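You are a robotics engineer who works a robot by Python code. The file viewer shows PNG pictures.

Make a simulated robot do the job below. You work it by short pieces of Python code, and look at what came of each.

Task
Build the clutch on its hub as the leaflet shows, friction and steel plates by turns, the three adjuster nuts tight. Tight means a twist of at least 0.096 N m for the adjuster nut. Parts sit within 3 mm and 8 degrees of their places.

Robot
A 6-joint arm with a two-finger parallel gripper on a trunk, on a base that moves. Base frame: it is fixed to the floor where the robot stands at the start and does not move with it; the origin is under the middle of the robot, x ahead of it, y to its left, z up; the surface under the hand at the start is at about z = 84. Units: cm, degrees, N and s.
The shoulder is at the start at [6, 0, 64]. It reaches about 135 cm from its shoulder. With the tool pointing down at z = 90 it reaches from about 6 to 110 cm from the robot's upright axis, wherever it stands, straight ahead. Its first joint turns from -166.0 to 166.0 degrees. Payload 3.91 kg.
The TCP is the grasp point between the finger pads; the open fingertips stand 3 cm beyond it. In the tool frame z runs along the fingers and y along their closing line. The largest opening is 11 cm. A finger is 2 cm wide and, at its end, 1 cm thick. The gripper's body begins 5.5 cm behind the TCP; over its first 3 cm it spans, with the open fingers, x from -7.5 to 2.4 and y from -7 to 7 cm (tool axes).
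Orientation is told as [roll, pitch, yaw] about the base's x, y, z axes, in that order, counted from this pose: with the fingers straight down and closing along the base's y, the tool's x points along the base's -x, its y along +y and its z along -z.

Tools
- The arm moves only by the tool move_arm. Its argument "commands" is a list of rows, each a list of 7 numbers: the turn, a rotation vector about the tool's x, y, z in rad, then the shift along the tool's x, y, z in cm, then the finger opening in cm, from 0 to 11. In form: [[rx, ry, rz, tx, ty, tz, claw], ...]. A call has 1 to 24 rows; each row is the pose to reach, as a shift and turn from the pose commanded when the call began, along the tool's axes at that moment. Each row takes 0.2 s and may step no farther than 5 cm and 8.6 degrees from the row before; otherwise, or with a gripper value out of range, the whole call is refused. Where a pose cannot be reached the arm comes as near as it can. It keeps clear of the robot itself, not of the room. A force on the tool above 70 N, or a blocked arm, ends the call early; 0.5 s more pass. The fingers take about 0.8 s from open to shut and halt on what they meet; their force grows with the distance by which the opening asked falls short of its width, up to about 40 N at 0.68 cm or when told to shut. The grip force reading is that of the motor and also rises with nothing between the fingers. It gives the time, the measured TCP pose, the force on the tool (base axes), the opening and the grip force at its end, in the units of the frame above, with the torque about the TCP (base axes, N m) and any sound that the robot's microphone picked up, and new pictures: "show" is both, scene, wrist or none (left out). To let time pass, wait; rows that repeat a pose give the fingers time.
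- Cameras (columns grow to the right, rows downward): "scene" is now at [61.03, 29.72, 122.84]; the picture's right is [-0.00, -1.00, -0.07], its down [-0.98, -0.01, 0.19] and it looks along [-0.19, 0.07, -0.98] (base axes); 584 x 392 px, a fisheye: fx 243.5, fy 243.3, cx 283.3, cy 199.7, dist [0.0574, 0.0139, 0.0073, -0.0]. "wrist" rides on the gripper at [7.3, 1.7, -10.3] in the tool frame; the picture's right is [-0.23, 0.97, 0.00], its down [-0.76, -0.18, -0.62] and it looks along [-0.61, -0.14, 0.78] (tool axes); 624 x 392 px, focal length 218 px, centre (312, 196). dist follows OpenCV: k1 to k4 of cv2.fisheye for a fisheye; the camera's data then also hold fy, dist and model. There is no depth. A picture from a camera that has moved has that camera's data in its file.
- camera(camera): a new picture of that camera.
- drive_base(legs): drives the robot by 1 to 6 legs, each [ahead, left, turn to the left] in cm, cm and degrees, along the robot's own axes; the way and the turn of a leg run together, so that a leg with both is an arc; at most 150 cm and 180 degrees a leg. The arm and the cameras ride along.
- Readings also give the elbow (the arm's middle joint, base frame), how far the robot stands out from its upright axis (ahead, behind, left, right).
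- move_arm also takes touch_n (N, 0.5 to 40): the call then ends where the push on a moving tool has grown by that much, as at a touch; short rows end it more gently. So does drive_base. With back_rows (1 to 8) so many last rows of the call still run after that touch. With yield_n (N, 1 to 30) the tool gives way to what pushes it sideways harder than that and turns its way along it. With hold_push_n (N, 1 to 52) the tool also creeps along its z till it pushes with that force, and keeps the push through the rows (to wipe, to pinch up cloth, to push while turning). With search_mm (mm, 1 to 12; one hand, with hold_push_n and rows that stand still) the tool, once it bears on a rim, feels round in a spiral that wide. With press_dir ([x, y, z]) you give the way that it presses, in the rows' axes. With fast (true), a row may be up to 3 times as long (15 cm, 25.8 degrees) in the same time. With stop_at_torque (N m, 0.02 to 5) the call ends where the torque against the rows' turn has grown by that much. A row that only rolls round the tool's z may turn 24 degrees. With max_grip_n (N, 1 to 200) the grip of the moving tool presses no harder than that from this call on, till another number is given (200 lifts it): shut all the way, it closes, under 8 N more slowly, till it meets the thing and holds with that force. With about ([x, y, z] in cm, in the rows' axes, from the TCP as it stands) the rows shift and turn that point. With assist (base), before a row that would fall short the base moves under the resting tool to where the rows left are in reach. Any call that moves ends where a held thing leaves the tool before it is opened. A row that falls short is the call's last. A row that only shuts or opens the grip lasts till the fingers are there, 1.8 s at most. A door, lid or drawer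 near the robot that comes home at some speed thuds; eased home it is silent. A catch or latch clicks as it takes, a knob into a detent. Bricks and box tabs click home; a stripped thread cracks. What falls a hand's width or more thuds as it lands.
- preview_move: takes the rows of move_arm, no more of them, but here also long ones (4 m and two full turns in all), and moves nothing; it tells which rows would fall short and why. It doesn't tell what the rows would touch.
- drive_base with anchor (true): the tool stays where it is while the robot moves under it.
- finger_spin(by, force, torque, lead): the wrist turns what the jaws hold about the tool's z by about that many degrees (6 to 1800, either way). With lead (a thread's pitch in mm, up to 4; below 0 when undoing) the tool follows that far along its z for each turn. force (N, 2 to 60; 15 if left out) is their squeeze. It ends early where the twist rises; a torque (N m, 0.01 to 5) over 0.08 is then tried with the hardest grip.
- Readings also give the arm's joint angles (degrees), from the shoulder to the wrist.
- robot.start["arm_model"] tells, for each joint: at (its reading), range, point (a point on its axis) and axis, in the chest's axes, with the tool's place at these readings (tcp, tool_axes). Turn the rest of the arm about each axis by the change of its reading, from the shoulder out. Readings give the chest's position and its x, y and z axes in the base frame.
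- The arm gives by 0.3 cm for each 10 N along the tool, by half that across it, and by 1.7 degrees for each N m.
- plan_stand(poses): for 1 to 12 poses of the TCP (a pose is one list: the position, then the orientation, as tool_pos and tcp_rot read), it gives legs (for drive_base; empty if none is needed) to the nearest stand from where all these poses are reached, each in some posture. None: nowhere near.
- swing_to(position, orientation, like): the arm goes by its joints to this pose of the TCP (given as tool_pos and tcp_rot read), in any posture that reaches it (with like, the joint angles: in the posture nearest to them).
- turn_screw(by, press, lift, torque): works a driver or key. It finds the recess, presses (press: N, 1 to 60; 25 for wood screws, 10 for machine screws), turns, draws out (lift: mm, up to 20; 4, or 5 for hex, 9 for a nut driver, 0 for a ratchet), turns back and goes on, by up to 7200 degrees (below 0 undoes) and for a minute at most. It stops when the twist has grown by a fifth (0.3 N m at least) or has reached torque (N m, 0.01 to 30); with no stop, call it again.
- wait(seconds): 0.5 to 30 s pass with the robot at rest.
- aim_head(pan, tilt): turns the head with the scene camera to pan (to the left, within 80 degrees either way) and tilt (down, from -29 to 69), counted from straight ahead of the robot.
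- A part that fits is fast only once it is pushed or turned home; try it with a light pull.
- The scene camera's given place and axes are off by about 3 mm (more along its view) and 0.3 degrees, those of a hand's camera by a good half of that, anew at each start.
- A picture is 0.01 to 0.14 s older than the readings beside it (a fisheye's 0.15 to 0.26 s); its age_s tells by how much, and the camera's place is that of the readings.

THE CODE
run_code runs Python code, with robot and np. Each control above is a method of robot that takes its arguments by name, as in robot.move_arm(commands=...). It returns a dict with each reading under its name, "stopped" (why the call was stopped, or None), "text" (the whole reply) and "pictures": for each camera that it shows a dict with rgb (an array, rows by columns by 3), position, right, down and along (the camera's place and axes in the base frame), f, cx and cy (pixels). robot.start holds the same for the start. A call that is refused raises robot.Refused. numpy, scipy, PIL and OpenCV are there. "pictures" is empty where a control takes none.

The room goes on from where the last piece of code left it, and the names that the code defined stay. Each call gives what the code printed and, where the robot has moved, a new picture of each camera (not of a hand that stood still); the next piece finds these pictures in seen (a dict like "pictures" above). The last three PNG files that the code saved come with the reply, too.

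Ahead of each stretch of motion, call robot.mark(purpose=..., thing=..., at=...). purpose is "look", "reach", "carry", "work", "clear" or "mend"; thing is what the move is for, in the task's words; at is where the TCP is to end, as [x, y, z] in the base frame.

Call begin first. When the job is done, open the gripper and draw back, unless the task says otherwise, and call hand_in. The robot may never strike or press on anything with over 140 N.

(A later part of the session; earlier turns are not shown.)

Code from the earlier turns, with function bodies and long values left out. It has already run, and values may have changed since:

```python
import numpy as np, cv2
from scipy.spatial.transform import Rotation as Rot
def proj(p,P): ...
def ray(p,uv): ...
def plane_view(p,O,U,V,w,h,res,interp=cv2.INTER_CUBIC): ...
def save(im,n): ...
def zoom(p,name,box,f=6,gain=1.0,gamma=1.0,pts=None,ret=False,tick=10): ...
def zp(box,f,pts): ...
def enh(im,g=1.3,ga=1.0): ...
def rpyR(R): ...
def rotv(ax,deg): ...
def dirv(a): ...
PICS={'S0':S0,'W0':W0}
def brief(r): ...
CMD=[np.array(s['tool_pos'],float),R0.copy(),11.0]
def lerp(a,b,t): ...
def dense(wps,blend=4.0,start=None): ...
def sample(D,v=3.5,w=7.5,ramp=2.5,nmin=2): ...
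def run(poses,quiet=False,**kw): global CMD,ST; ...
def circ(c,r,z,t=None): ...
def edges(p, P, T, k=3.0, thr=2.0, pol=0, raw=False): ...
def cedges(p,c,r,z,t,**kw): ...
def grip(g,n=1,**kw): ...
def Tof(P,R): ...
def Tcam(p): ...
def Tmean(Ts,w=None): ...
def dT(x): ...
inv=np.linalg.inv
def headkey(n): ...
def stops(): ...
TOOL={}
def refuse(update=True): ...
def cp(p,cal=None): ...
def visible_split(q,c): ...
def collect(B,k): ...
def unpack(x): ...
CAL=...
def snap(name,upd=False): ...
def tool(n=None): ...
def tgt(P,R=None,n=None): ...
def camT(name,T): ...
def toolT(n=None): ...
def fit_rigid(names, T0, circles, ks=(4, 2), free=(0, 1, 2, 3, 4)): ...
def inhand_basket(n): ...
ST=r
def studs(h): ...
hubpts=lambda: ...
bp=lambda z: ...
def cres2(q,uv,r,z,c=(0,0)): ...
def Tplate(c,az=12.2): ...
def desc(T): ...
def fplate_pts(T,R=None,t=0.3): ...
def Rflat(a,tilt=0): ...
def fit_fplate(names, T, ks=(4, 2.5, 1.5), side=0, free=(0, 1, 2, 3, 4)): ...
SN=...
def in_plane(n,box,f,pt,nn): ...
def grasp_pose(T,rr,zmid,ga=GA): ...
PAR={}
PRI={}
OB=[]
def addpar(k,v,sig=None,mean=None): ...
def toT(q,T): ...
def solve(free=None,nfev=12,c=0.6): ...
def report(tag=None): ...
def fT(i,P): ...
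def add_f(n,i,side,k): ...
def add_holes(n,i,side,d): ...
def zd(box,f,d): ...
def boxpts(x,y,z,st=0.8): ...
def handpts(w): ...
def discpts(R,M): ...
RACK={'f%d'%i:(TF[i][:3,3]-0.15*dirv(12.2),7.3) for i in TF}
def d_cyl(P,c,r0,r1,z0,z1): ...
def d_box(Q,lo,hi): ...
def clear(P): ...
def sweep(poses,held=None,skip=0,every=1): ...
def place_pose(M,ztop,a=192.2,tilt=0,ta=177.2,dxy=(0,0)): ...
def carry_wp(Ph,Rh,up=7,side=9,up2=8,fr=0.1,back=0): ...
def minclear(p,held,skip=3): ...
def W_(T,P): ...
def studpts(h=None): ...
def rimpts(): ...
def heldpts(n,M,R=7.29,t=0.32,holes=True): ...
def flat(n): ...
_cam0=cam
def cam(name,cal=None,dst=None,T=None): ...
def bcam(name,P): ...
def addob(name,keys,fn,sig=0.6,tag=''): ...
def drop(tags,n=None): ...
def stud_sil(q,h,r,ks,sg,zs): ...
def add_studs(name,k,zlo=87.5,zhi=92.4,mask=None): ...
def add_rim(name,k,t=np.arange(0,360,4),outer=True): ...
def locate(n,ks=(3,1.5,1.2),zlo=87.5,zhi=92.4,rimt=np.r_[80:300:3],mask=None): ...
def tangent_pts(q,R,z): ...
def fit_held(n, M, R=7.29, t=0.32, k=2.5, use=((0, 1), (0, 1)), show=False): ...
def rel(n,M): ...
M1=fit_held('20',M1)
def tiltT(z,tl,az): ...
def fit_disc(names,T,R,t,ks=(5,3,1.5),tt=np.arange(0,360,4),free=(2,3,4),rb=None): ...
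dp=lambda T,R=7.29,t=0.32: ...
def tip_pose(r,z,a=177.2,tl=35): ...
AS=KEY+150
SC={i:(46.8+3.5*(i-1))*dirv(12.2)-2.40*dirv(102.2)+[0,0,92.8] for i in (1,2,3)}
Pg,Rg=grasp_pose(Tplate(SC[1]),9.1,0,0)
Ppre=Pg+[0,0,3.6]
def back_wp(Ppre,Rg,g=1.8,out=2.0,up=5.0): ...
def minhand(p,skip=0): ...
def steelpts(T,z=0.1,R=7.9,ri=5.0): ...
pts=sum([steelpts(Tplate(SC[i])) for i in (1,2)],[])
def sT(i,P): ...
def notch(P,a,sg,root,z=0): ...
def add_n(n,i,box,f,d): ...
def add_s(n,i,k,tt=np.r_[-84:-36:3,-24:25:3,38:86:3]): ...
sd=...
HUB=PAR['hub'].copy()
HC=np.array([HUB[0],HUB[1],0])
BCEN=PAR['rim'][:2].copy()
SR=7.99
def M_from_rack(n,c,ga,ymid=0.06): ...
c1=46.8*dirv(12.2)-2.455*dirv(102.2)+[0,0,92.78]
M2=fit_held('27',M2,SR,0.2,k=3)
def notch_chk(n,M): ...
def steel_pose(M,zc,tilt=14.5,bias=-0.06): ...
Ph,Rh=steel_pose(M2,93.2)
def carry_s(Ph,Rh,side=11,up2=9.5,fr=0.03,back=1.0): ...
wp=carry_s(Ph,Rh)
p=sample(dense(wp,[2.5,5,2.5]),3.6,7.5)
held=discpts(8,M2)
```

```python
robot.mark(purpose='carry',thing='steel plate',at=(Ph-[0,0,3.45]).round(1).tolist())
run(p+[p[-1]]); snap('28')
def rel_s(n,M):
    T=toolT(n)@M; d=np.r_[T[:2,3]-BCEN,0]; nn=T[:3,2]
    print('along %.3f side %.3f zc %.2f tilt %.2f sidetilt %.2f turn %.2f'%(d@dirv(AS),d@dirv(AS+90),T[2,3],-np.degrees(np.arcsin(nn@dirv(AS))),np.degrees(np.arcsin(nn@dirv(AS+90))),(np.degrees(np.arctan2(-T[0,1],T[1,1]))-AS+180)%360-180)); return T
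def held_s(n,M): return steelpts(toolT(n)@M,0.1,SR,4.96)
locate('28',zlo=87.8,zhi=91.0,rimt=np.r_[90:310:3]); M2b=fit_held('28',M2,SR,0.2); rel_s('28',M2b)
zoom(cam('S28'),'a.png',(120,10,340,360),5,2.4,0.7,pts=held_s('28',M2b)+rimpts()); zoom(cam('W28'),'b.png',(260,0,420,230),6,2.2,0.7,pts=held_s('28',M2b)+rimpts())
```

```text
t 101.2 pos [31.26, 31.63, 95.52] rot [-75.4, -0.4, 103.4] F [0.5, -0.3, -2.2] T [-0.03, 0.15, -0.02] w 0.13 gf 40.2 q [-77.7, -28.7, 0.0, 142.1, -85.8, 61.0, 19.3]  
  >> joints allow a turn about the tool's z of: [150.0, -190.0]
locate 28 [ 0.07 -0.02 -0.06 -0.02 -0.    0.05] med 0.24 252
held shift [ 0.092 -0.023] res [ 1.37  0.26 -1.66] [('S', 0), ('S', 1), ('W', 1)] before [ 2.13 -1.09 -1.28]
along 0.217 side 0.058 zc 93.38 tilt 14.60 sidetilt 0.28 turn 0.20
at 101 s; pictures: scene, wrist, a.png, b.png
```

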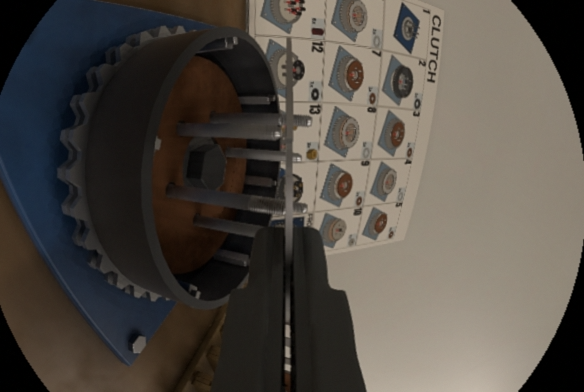

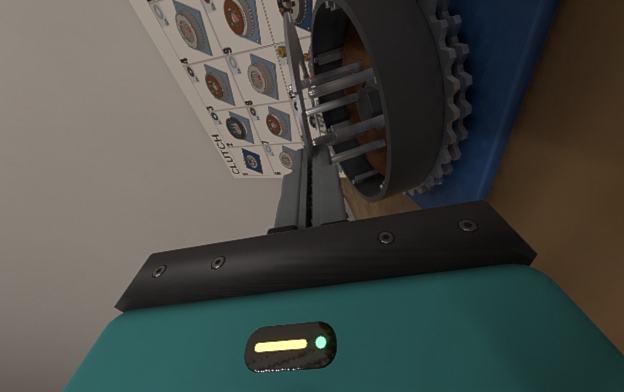

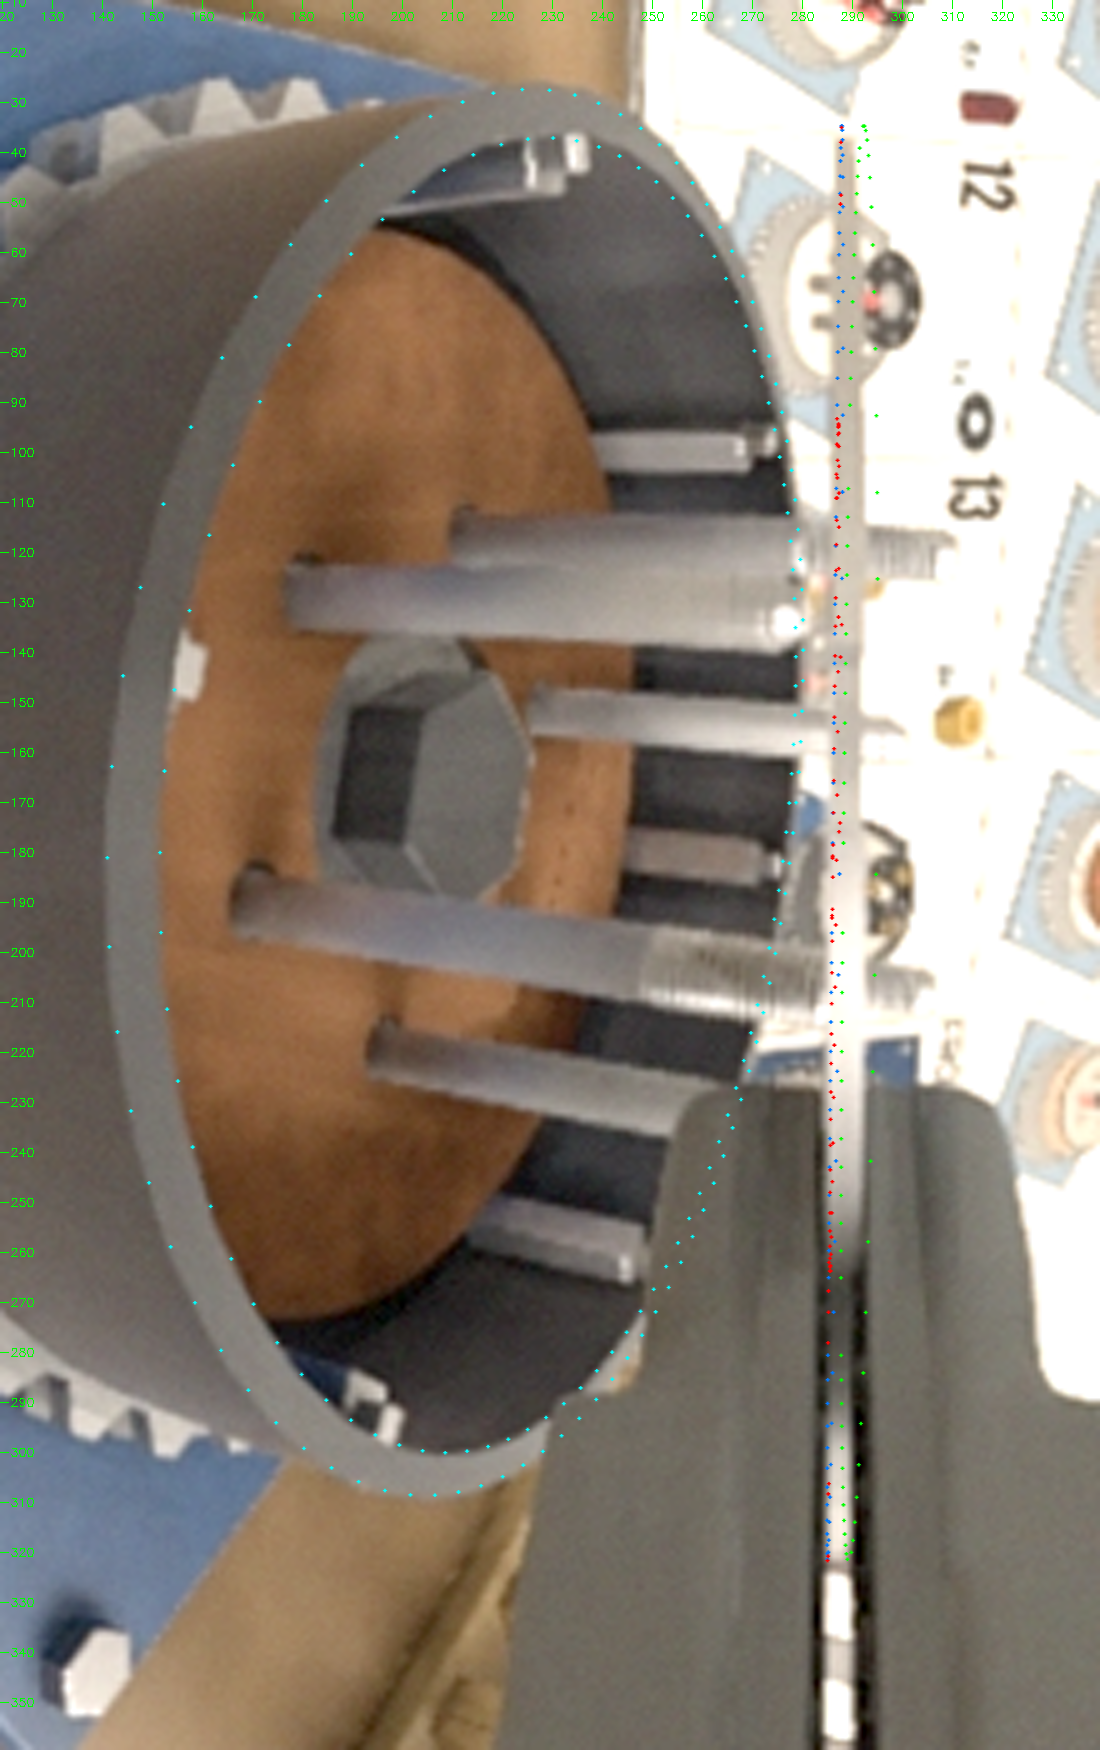

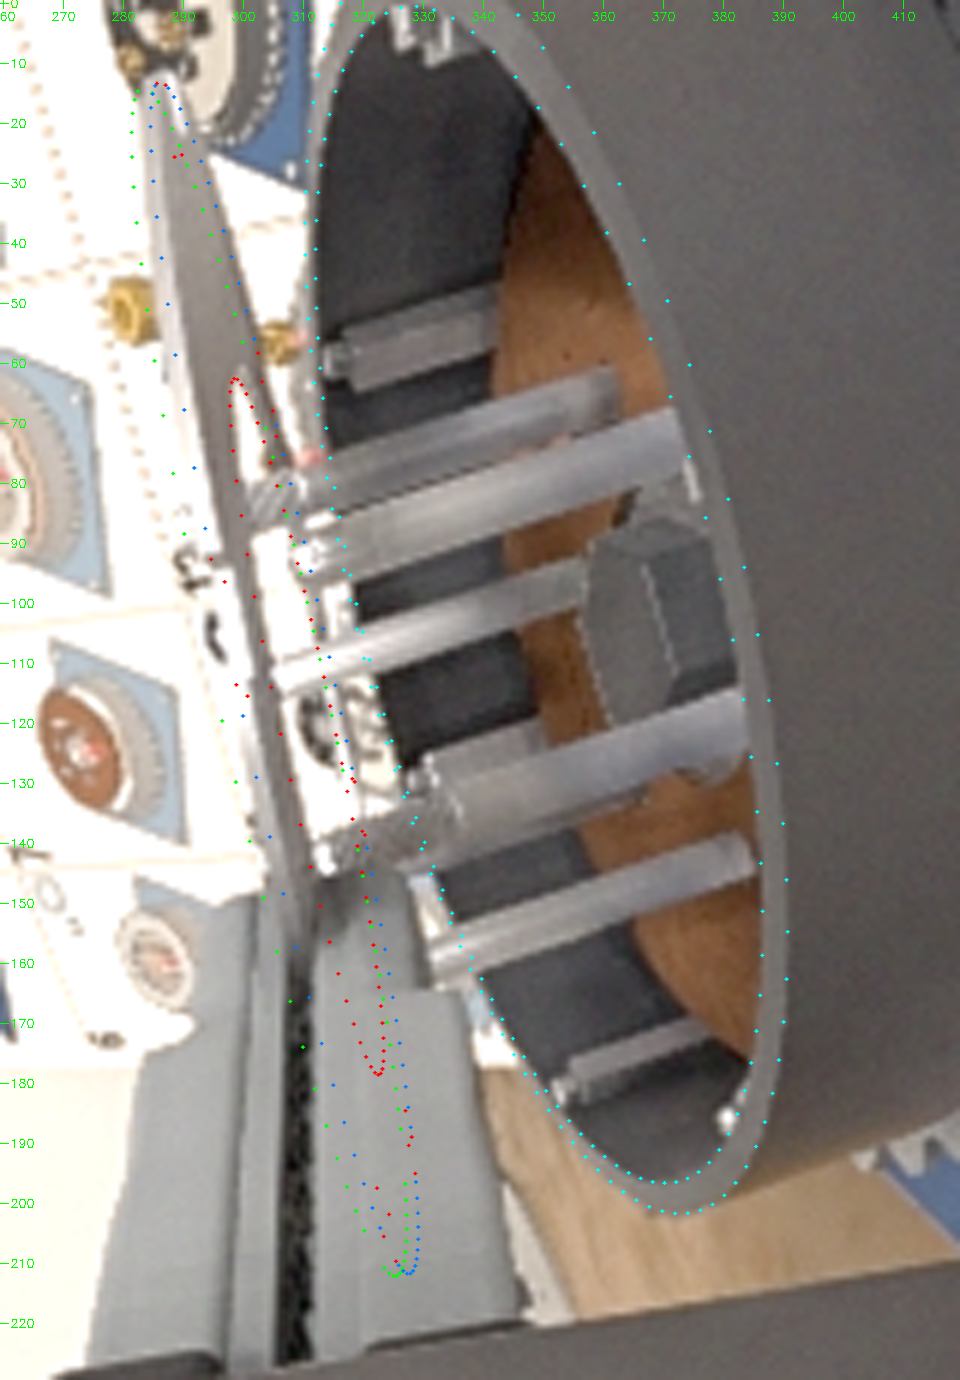

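```python
def sag(n,P):
    g=TOOL[n][:3,:3].T@np.array([0,0,-1.]); f=P['calF']
    rv=np.array([f[0]*(1-g[2]),f[1]*g[1],0]); R=Rot.from_rotvec(np.radians(rv)).as_matrix(); pv=np.array([0,0,-9.5])
    return np.r_[pv-R@pv,rv]
addpar('calF',[0.18,-0.19],[0.03,0.03],[0.18,-0.19])
def cam(name,cal=None,dst=None,T=None):
    if cal is None:
        cal=dict(CAL); cal['H']=cal['H']+sag(name[1:],PAR)
    return _cam0(name,cal,dst,T)
def bcam(name,P):
    n=name[1:]; cal={'S':P['calS'],'W':P['calW'],'H':P['calS']+P['calH']+sag(n,P)}
    return cam(name,cal,{n:P['d'+n]})
for n in ('19','20','27','28'): print(n,proj(toT(cam('S'+n),toolT(n)),[[-1,0,3]]).round(1))
def add_ext(name,key,M,Rk,t,d):
    # d: {tangent index: image row of that end}
    n=name[1:]
    def fn(q,P):
        T=TOOL[n]@dT(P['d'+n])@M@dT(np.r_[P[key],0,0,0,0]); qq=toT(q,T); R=P[Rk][0]
        X=np.vstack([tangent_pts(qq,R,-t/2)[j] for j in d]); return proj(qq,X)[:,1]-np.array(list(d.values()))
    addob(name,[key,Rk],fn,sig=0.35,tag='ext')
ims=[]
for n in ('19','20','21','27','28'):
    ims.append(np.vstack([zoom(PICS['S'+n],'',(276,28,302,58),10,1.5,0.8,ret=True,tick=5),zoom(PICS['S'+n],'',(274,308,300,330),10,1.5,0.8,ret=True,tick=5),zoom(PICS['W'+n],'',(276,4,302,34),10,1.5,0.8,ret=True,tick=5)]))
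save(np.hstack(ims),'a.png')
```

```text
19 [[288.8 225.8]]
20 [[290.5 227.3]]
27 [[288.8 225.7]]
28 [[290.4 226.9]]
at 101 s; pictures: a.png
```

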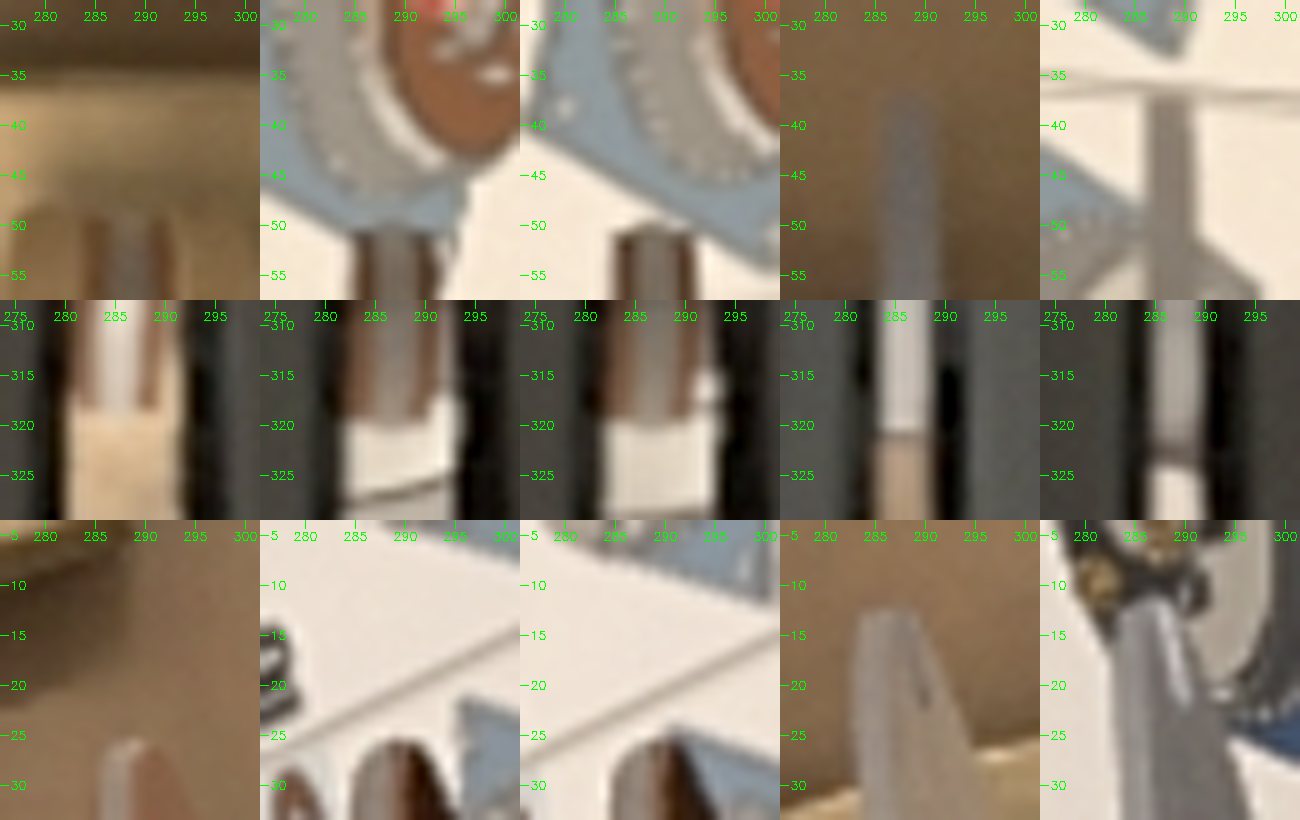

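```python
addpar('h1',[0,0],[.3,.3]); addpar('h2',[0,0],[.3,.3]); drop(('ext',))
q=camT('S27',toolT('27')@M2); print(proj(q,tangent_pts(q,8,0)))
for n,a,b,w in (('19',48.4,318.7,25.2),('20',49.8,320.0,25.3),('21',49.6,319.9,25.3)):
    add_ext('S'+n,'h1',M1,'fp',0.32,{0:a,1:b}); add_ext('W'+n,'h1',M1,'fp',0.32,{1:w})
for n,a,b,w in (('27',36.3,320.7,12.1),('28',37.2,321.8,12.0)):
    add_ext('S'+n,'h2',M2,'sp',0.2,{0:a,1:b}); add_ext('W'+n,'h2',M2,'sp',0.2,{1:w})
sd=solve()
for k in ('calS','calW','calH','calF','hub','rim','sp','fp','h1','h2','d20','d21','d28'): print(k,PAR[k].round(2),sd[k])
for b in OB:
    if b['tag']=='ext': print(b['name'],b['fn'](bcam(b['name'],PAR),PAR).round(2),end=' ')
report('studs'); report('rim')
HUB=PAR['hub'].copy(); HC=np.array([HUB[0],HUB[1],0]); BCEN=PAR['rim'][:2].copy()
M2b=M2@dT(np.r_[PAR['h2'],0,0,0,0]); M1b=M1@dT(np.r_[PAR['h1'],0,0,0,0]); rel_s('28',M2b)
for n in ('20','21','22','23'): rel(n,M1b)
# key centres seen in this very picture
kS=zp((120,10),5,[(640,452),(660,855),(535,1240),(190,672)])
for u,z in zip(kS,(0,0,0,0)):
    q=cam('S28'); d=ray(q,u); o=q['position']; v=o[:2]-BCEN; a=d[:2]@d[:2]; b=v@d[:2]; c=v@v-7.49**2; t=(-b+np.sqrt(b*b-a*c))/a; X=o+t*d; print((np.degrees(np.arctan2(X[1]-BCEN[1],X[0]-BCEN[0]))%60).round(2),X[2].round(2))
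```

```text
[[291.28665577  37.06734682]
 [288.61842898 320.80600673]]
calS [-0.04  0.16 -0.21 -0.23  0.38 -0.17] [0.025 0.026 0.039 0.042 0.037 0.047]
calW [-0.1   0.05 -0.04 -0.19 -0.1  -0.13] [0.026 0.026 0.042 0.043 0.041 0.042]
calH [ 0.04 -0.03 -0.01  0.06  0.02  0.02] [0.014 0.019 0.015 0.039 0.036 0.041]
calF [ 0.08 -0.1 ] [0.02  0.026]
hub [40.08 33.7  12.4   3.62 93.3  94.21] [0.028 0.017 0.051 0.007 0.039 0.037]
rim [40.05 33.69 90.29  8.12  8.63] [0.029 0.018 0.033 0.016 0.017]
sp [8.   4.96 7.38 0.53 0.2 ] [0.016 0.012 0.021 0.007 0.007]
fp [7.32 2.4  3.62 0.25] [1.5000e-02 3.1623e+01 1.3000e-02 6.2000e-02]
h1 [-0. -0.] [0.038 0.017]
h2 [0.08 0.03] [0.039 0.017]
d20 [-0.09 -0.06 -0.02  0.08  0.01 -0.02] [0.02  0.021 0.02  0.05  0.048 0.042]
d21 [ 0.02 -0.13  0.01 -0.   -0.04 -0.01] [0.02  0.021 0.02  0.049 0.048 0.04 ]
d28 [ 0.07 -0.03 -0.07 -0.02  0.    0.03] [0.022 0.02  0.02  0.055 0.052 0.047]
S19 [0.83 0.52] W19 [0.32] S20 [ 0.02 -0.19] W20 [0.22] S21 [ 0.23 -0.08] W21 [0.22] S27 [0.47 0.39] W27 [0.18] S28 [ 0.03 -0.26] W28 [0.28] {('studs', 'S20'): 0.18, ('studs', 'W20'): 0.32, ('studs', 'S21'): 0.19, ('studs', 'W21'): 0.32, ('studs', 'S22'): 0.3, ('studs', 'W22'): 0.27, ('studs', 'S23'): 0.2, ('studs', 'W23'): 0.33, ('studs', 'S25'): 0.16, ('studs', 'W25'): 0.19, ('studs', 'S28'): 0.39, ('studs', 'W28'): 0.29}
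{('rim', 'S16'): 0.16, ('rim', 'W16'): 0.47, ('rim', 'S20'): 0.22, ('rim', 'S21'): 0.17, ('rim', 'S22'): 0.13, ('rim', 'S23'): 0.12, ('rim', 'S25'): 0.15, ('rim', 'S28'): 0.21}
along 0.172 side 0.149 zc 93.39 tilt 14.60 sidetilt 0.25 turn 0.20
plate-hub [-0.089  0.281] ztop 95.97 tilt [0.33 0.32] turn -0.44
plate-hub [ 0.006 -0.092] ztop 94.92 tilt [-0.24  0.15] turn 0.00
plate-hub [0.087 0.099] ztop 93.82 tilt [-0.33  0.15] turn -0.17
plate-hub [-0.055  0.084] ztop 92.99 tilt [-0.2   0.13] turn -0.21
43.83 88.04
42.68 87.99
39.03 88.29
6.31 75.92
at 101 s; pictures: none, as the robot has not moved
```

```python
d=-0.25*dirv(AS)-0.09*dirv(AS+90); P0=CMD[0]+d
Rn=rotv(dirv(AS),0.2)@CMD[1]
r=run([(CMD[0]+d*f+[0,0,-z],Rn,0) for f,z in ((0.6,0.15),(1,0.5),(1,0.9),(1,1.25),(1,1.55),(1,1.85),(1,2.15),(1,2.15))],touch_n=3); snap('29')
locate('29',zlo=87.8,zhi=90.3,rimt=np.r_[100:290:3]); rel_s('29',M2b)
zoom(cam('S29'),'a.png',(170,10,340,340),5,2.4,0.7,pts=held_s('29',M2b)[2:]); zoom(cam('W29'),'b.png',(260,0,400,220),6,2.2,0.7,pts=held_s('29',M2b)[2:])
```

```text
t 103.1 pos [31.61, 31.7, 93.28] rot [-75.7, -0.5, 103.4] F [-0.5, 1.8, -1.9] T [0.01, 0.15, 0.18] w 0.13 gf 40.0 q [-77.0, -27.6, 0.0, 144.0, -88.0, 60.1, 22.8]  
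  >> joints allow a turn about the tool's z of: [150.0, -190.0]
locate 29 [ 0.02 -0.02  0.01 -0.02  0.02 -0.05] med 0.2 159
along -0.209 side 0.090 zc 91.17 tilt 14.44 sidetilt 0.17 turn 0.35
at 103 s; pictures: scene, wrist, a.png, b.png
```

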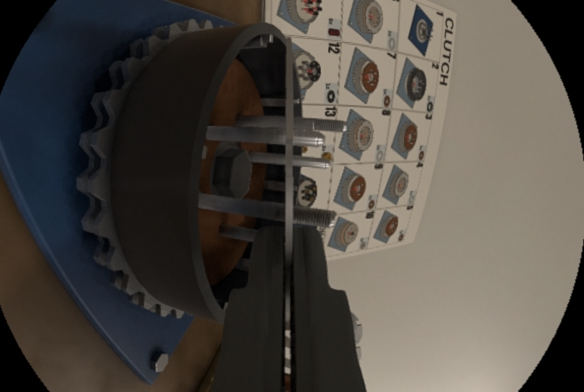

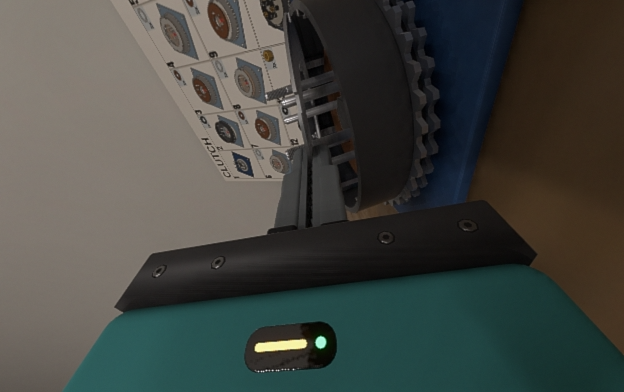

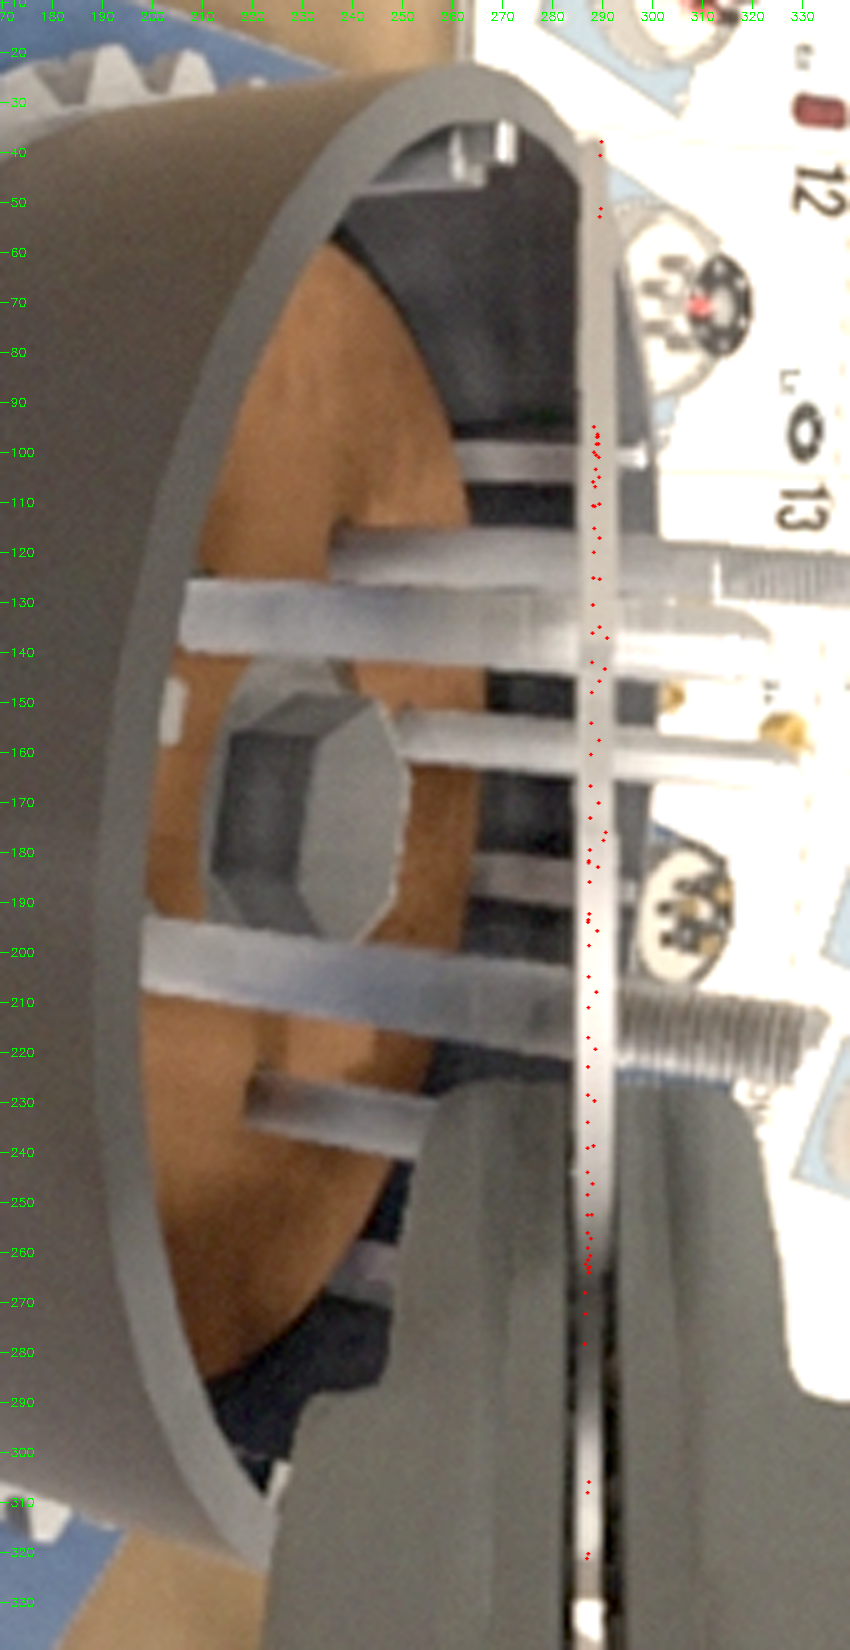

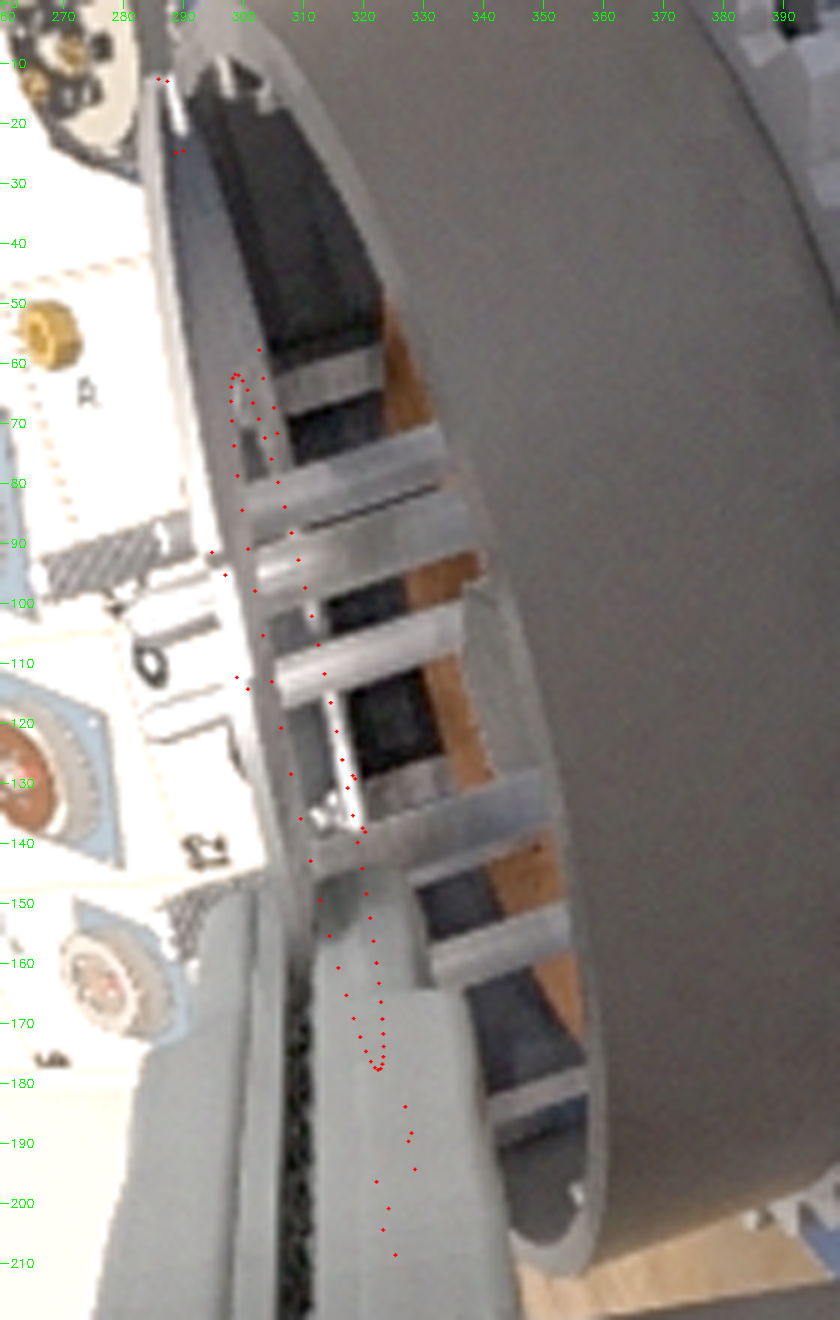

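```python
d=0.14*dirv(AS)-0.09*dirv(AS+90); Rn=rotv([0,0,1],-0.1)@CMD[1]
r=run([(CMD[0]+d*f+[0,0,-z],Rn,0) for f,z in ((0.8,0.1),(1,0.3),(1,0.55),(1,0.8),(1,1.0),(1,1.2),(1,1.42),(1,1.42))],touch_n=3); snap('30')
locate('30',zlo=87.8,zhi=90.3,rimt=np.r_[100:290:3]); rel_s('30',M2b)
zoom(cam('S30'),'a.png',(190,10,340,340),5,2.4,0.7); zoom(cam('W30'),'b.png',(260,0,400,220),6,2.2,0.7)
```

```text
t 104.8 pos [31.38, 31.76, 91.8] rot [-75.7, 0.1, 103.0] F [0.5, -0.2, -1.6] T [-0.03, 0.14, 0.0] w 0.13 gf 40.3 q [-77.6, -26.4, 0.0, 145.0, -89.0, 61.1, 25.0]  
  >> joints allow a turn about the tool's z of: [140.0, -190.0]
locate 30 [ 0.01 -0.04 -0.02  0.03 -0.03  0.03] med 0.17 104
along -0.106 side 0.001 zc 89.73 tilt 14.26 sidetilt -0.13 turn -0.09
at 105 s; pictures: scene, wrist, a.png, b.png
```

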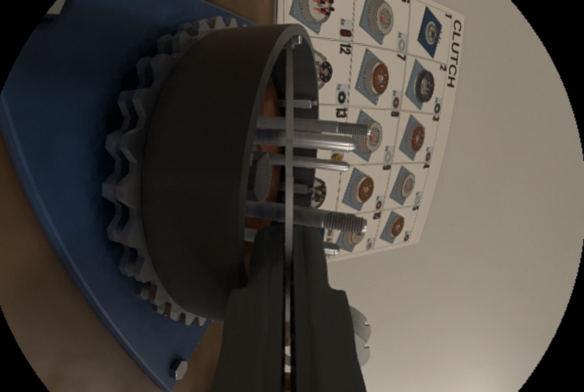

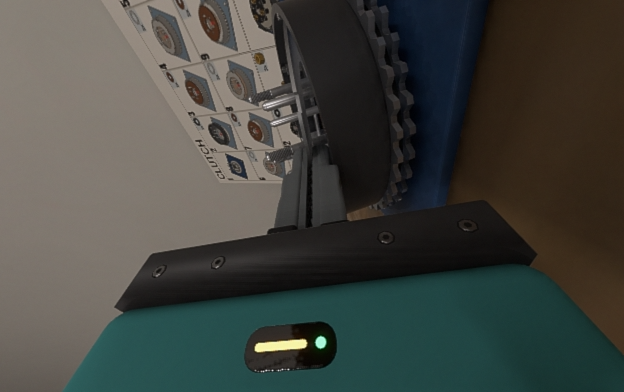

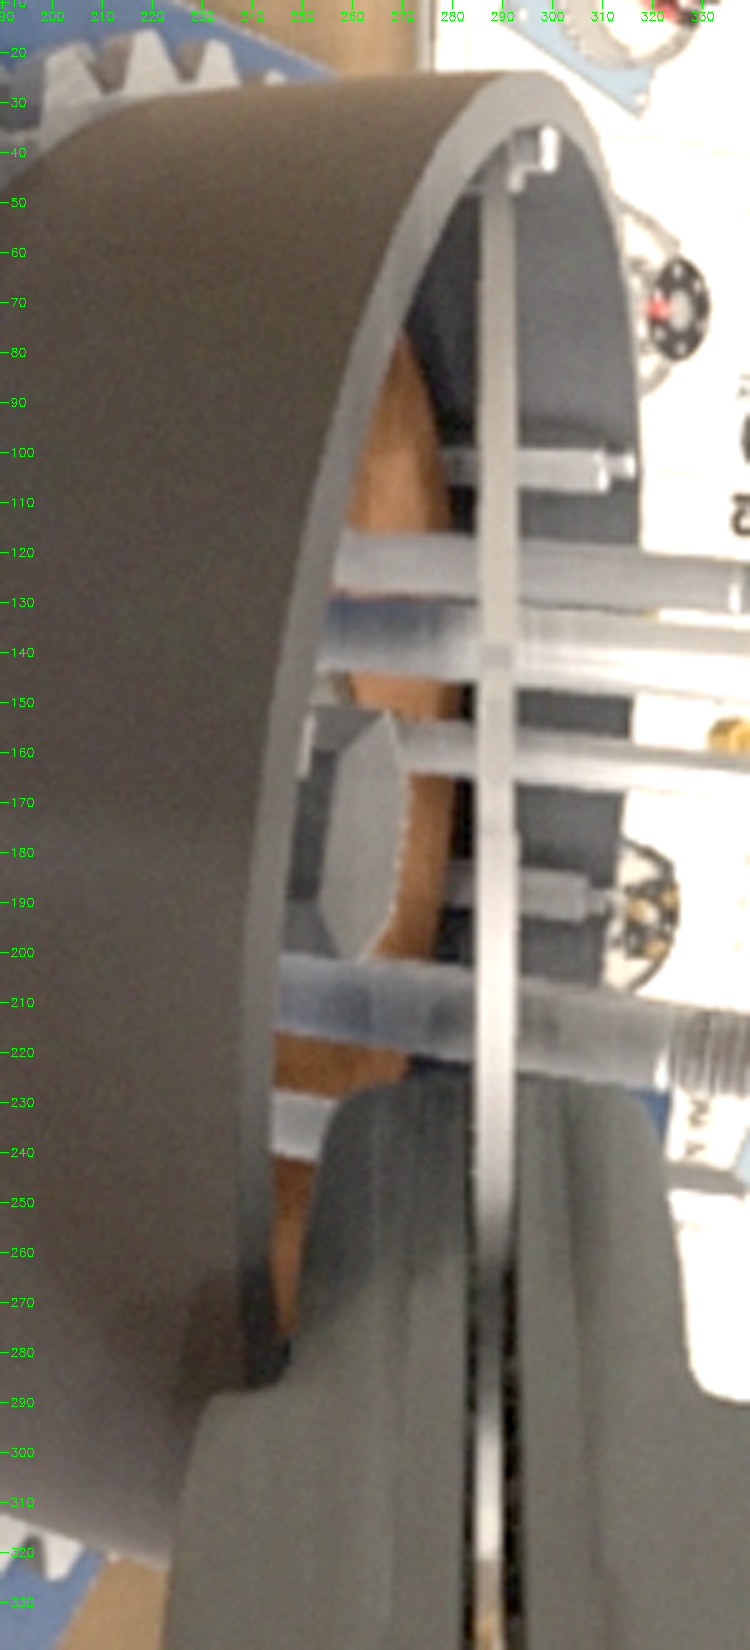

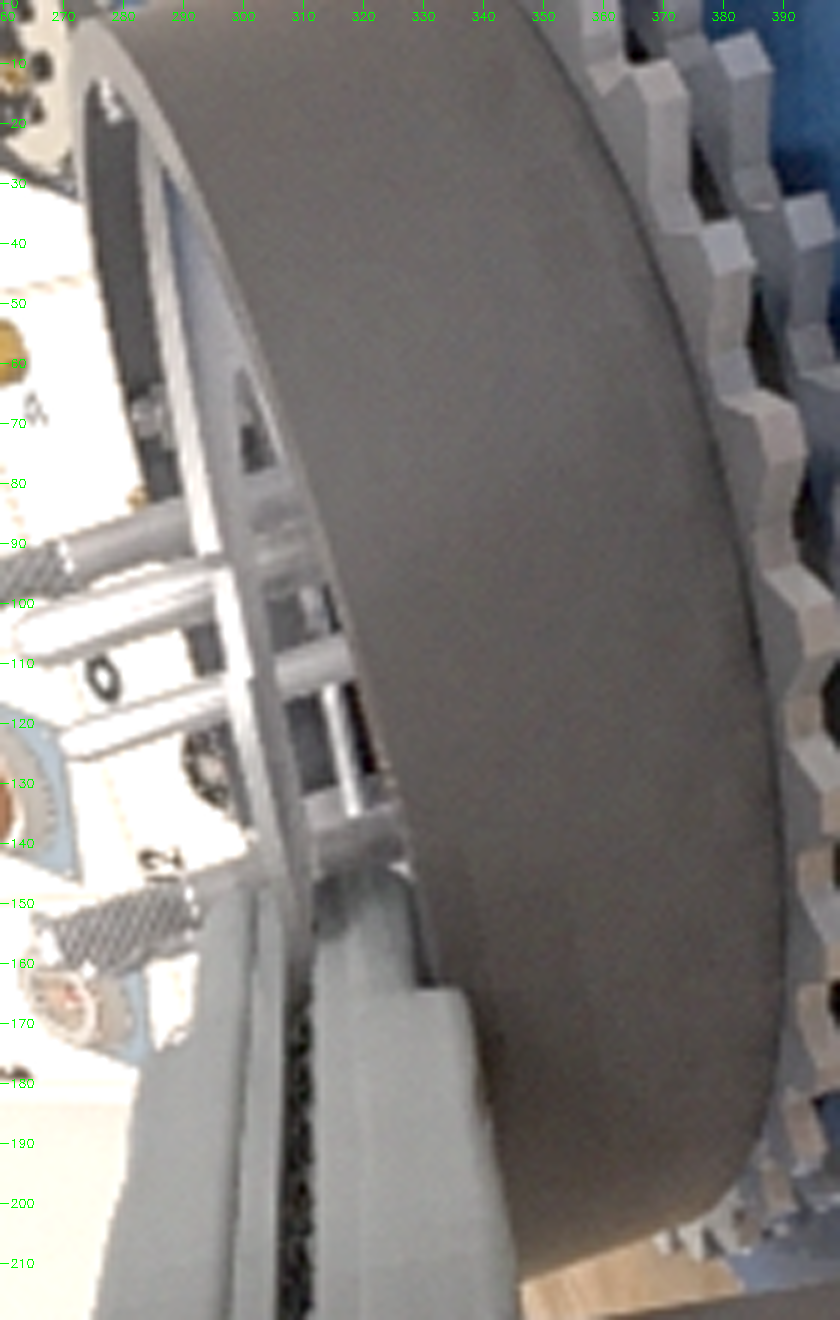

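```python
def release_steel():
    P0,R=CMD[0].copy(),CMD[1]; b=-R[:,2]
    robot.mark(purpose='clear',thing='steel plate',at=(P0+3.6*b+[0,0,7]).round(1).tolist())
    run([(P0+[0,0,0.05],R,0.55)]+[(P0+d*b+[0,0,z],rotv(dirv(AS+90),-t)@R,0.55) for d,z,t in ((0.5,0.08,0),(1.4,0.1,0),(2.5,0.2,0),(3.2,1.2,2),(3.5,3.4,7),(3.5,5.8,13),(3.5,7.0,16))])
release_steel(); snap('31')
locate('31',zlo=88.3,rimt=np.arange(0,360,4))
zoom(cam('S31'),'a.png',(120,10,340,320),5,2.4,0.7,pts=[(circ(BCEN,4.96,87.5),(0,255,0)),(circ(BCEN,8,87.5),(0,255,0))])
```

```text
t 107.2 pos [28.09, 30.81, 99.88] rot [-59.7, -0.1, 103.0] F [0.2, 0.2, 0.4] T [0.0, 0.02, -0.01] w 0.45 gf 0.1 q [-79.9, -31.7, 0.0, 133.4, -61.9, 64.3, -1.1]  
  >> joints allow a turn about the tool's z of: [170.0, -170.0]
locate 31 [-0.04  0.03  0.02  0.05 -0.02 -0.03] med 0.16 286
at 107 s; pictures: scene, wrist, a.png
```

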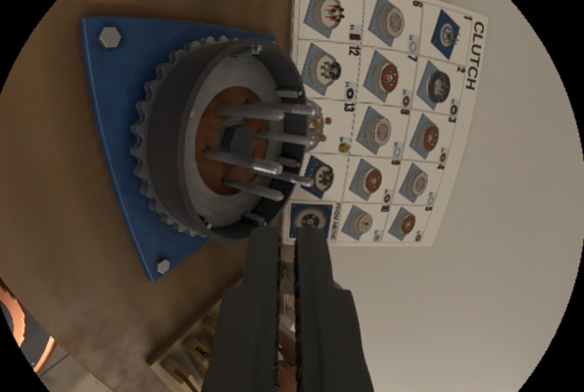

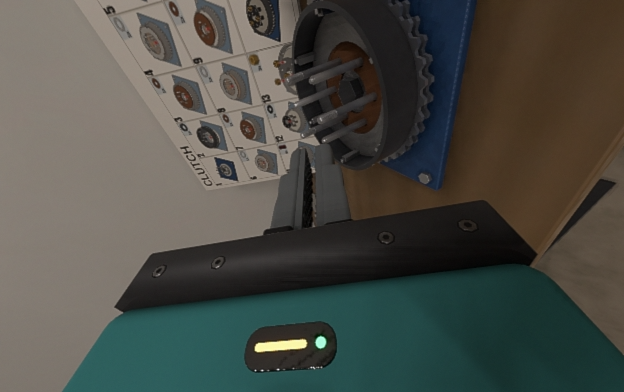

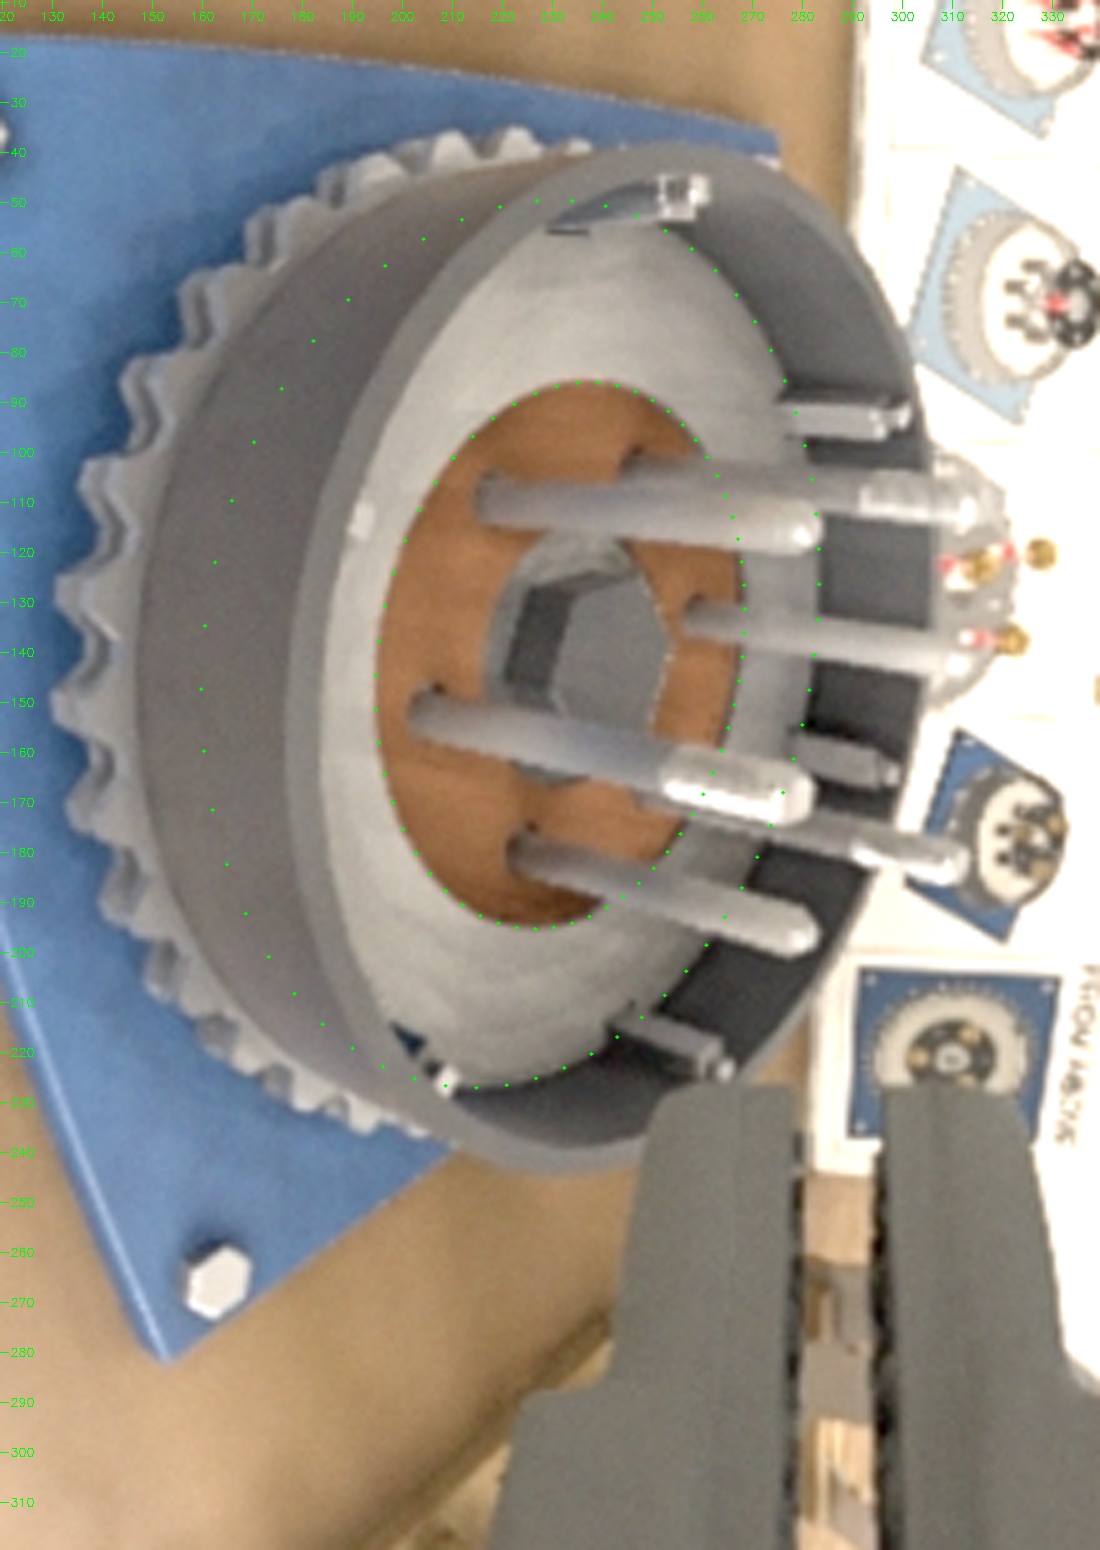

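```python
NF={4:32.93,3:36.43,2:39.93,1:43.43}
FC={i:NF[i]*dirv(12.2)-2.455*dirv(102.2)+[0,0,92.13] for i in NF}
def facev(n,i,side,res=45,h=5.2):
    T=Tplate(FC[i]); O=T[:3,3]-0.32*side*T[:3,2]+T[:3,0]*8-T[:3,1]*8
    im=plane_view(cam(n),O,T[:3,1],-T[:3,0],16,11,res); im=enh(im.astype(float),2.2,0.75)
    for c in circ((0,0),3.61,0,np.arange(0,360,60)): cv2.circle(im,(int((8+c[1])*res*16),int((8-c[0])*res*16)),int(0.47*res*16),(0,255,0),1,cv2.LINE_AA,4)
    for r_ in (2.4,7.3): cv2.circle(im,(8*res,8*res),int(r_*res),(0,255,0),1,cv2.LINE_AA)
    cv2.putText(im,'%s f%d'%(n,i),(5,20),0,0.6,(255,255,0),1); return im
save(np.vstack([np.hstack([facev('S27',1,0),facev('S27',2,0)]),np.hstack([facev('W27',2,0),facev('W27',3,0)]),np.hstack([facev('S19',3,1),facev('S19',2,1)])]),'a.png')
```

```text
at 107 s; pictures: a.png
```

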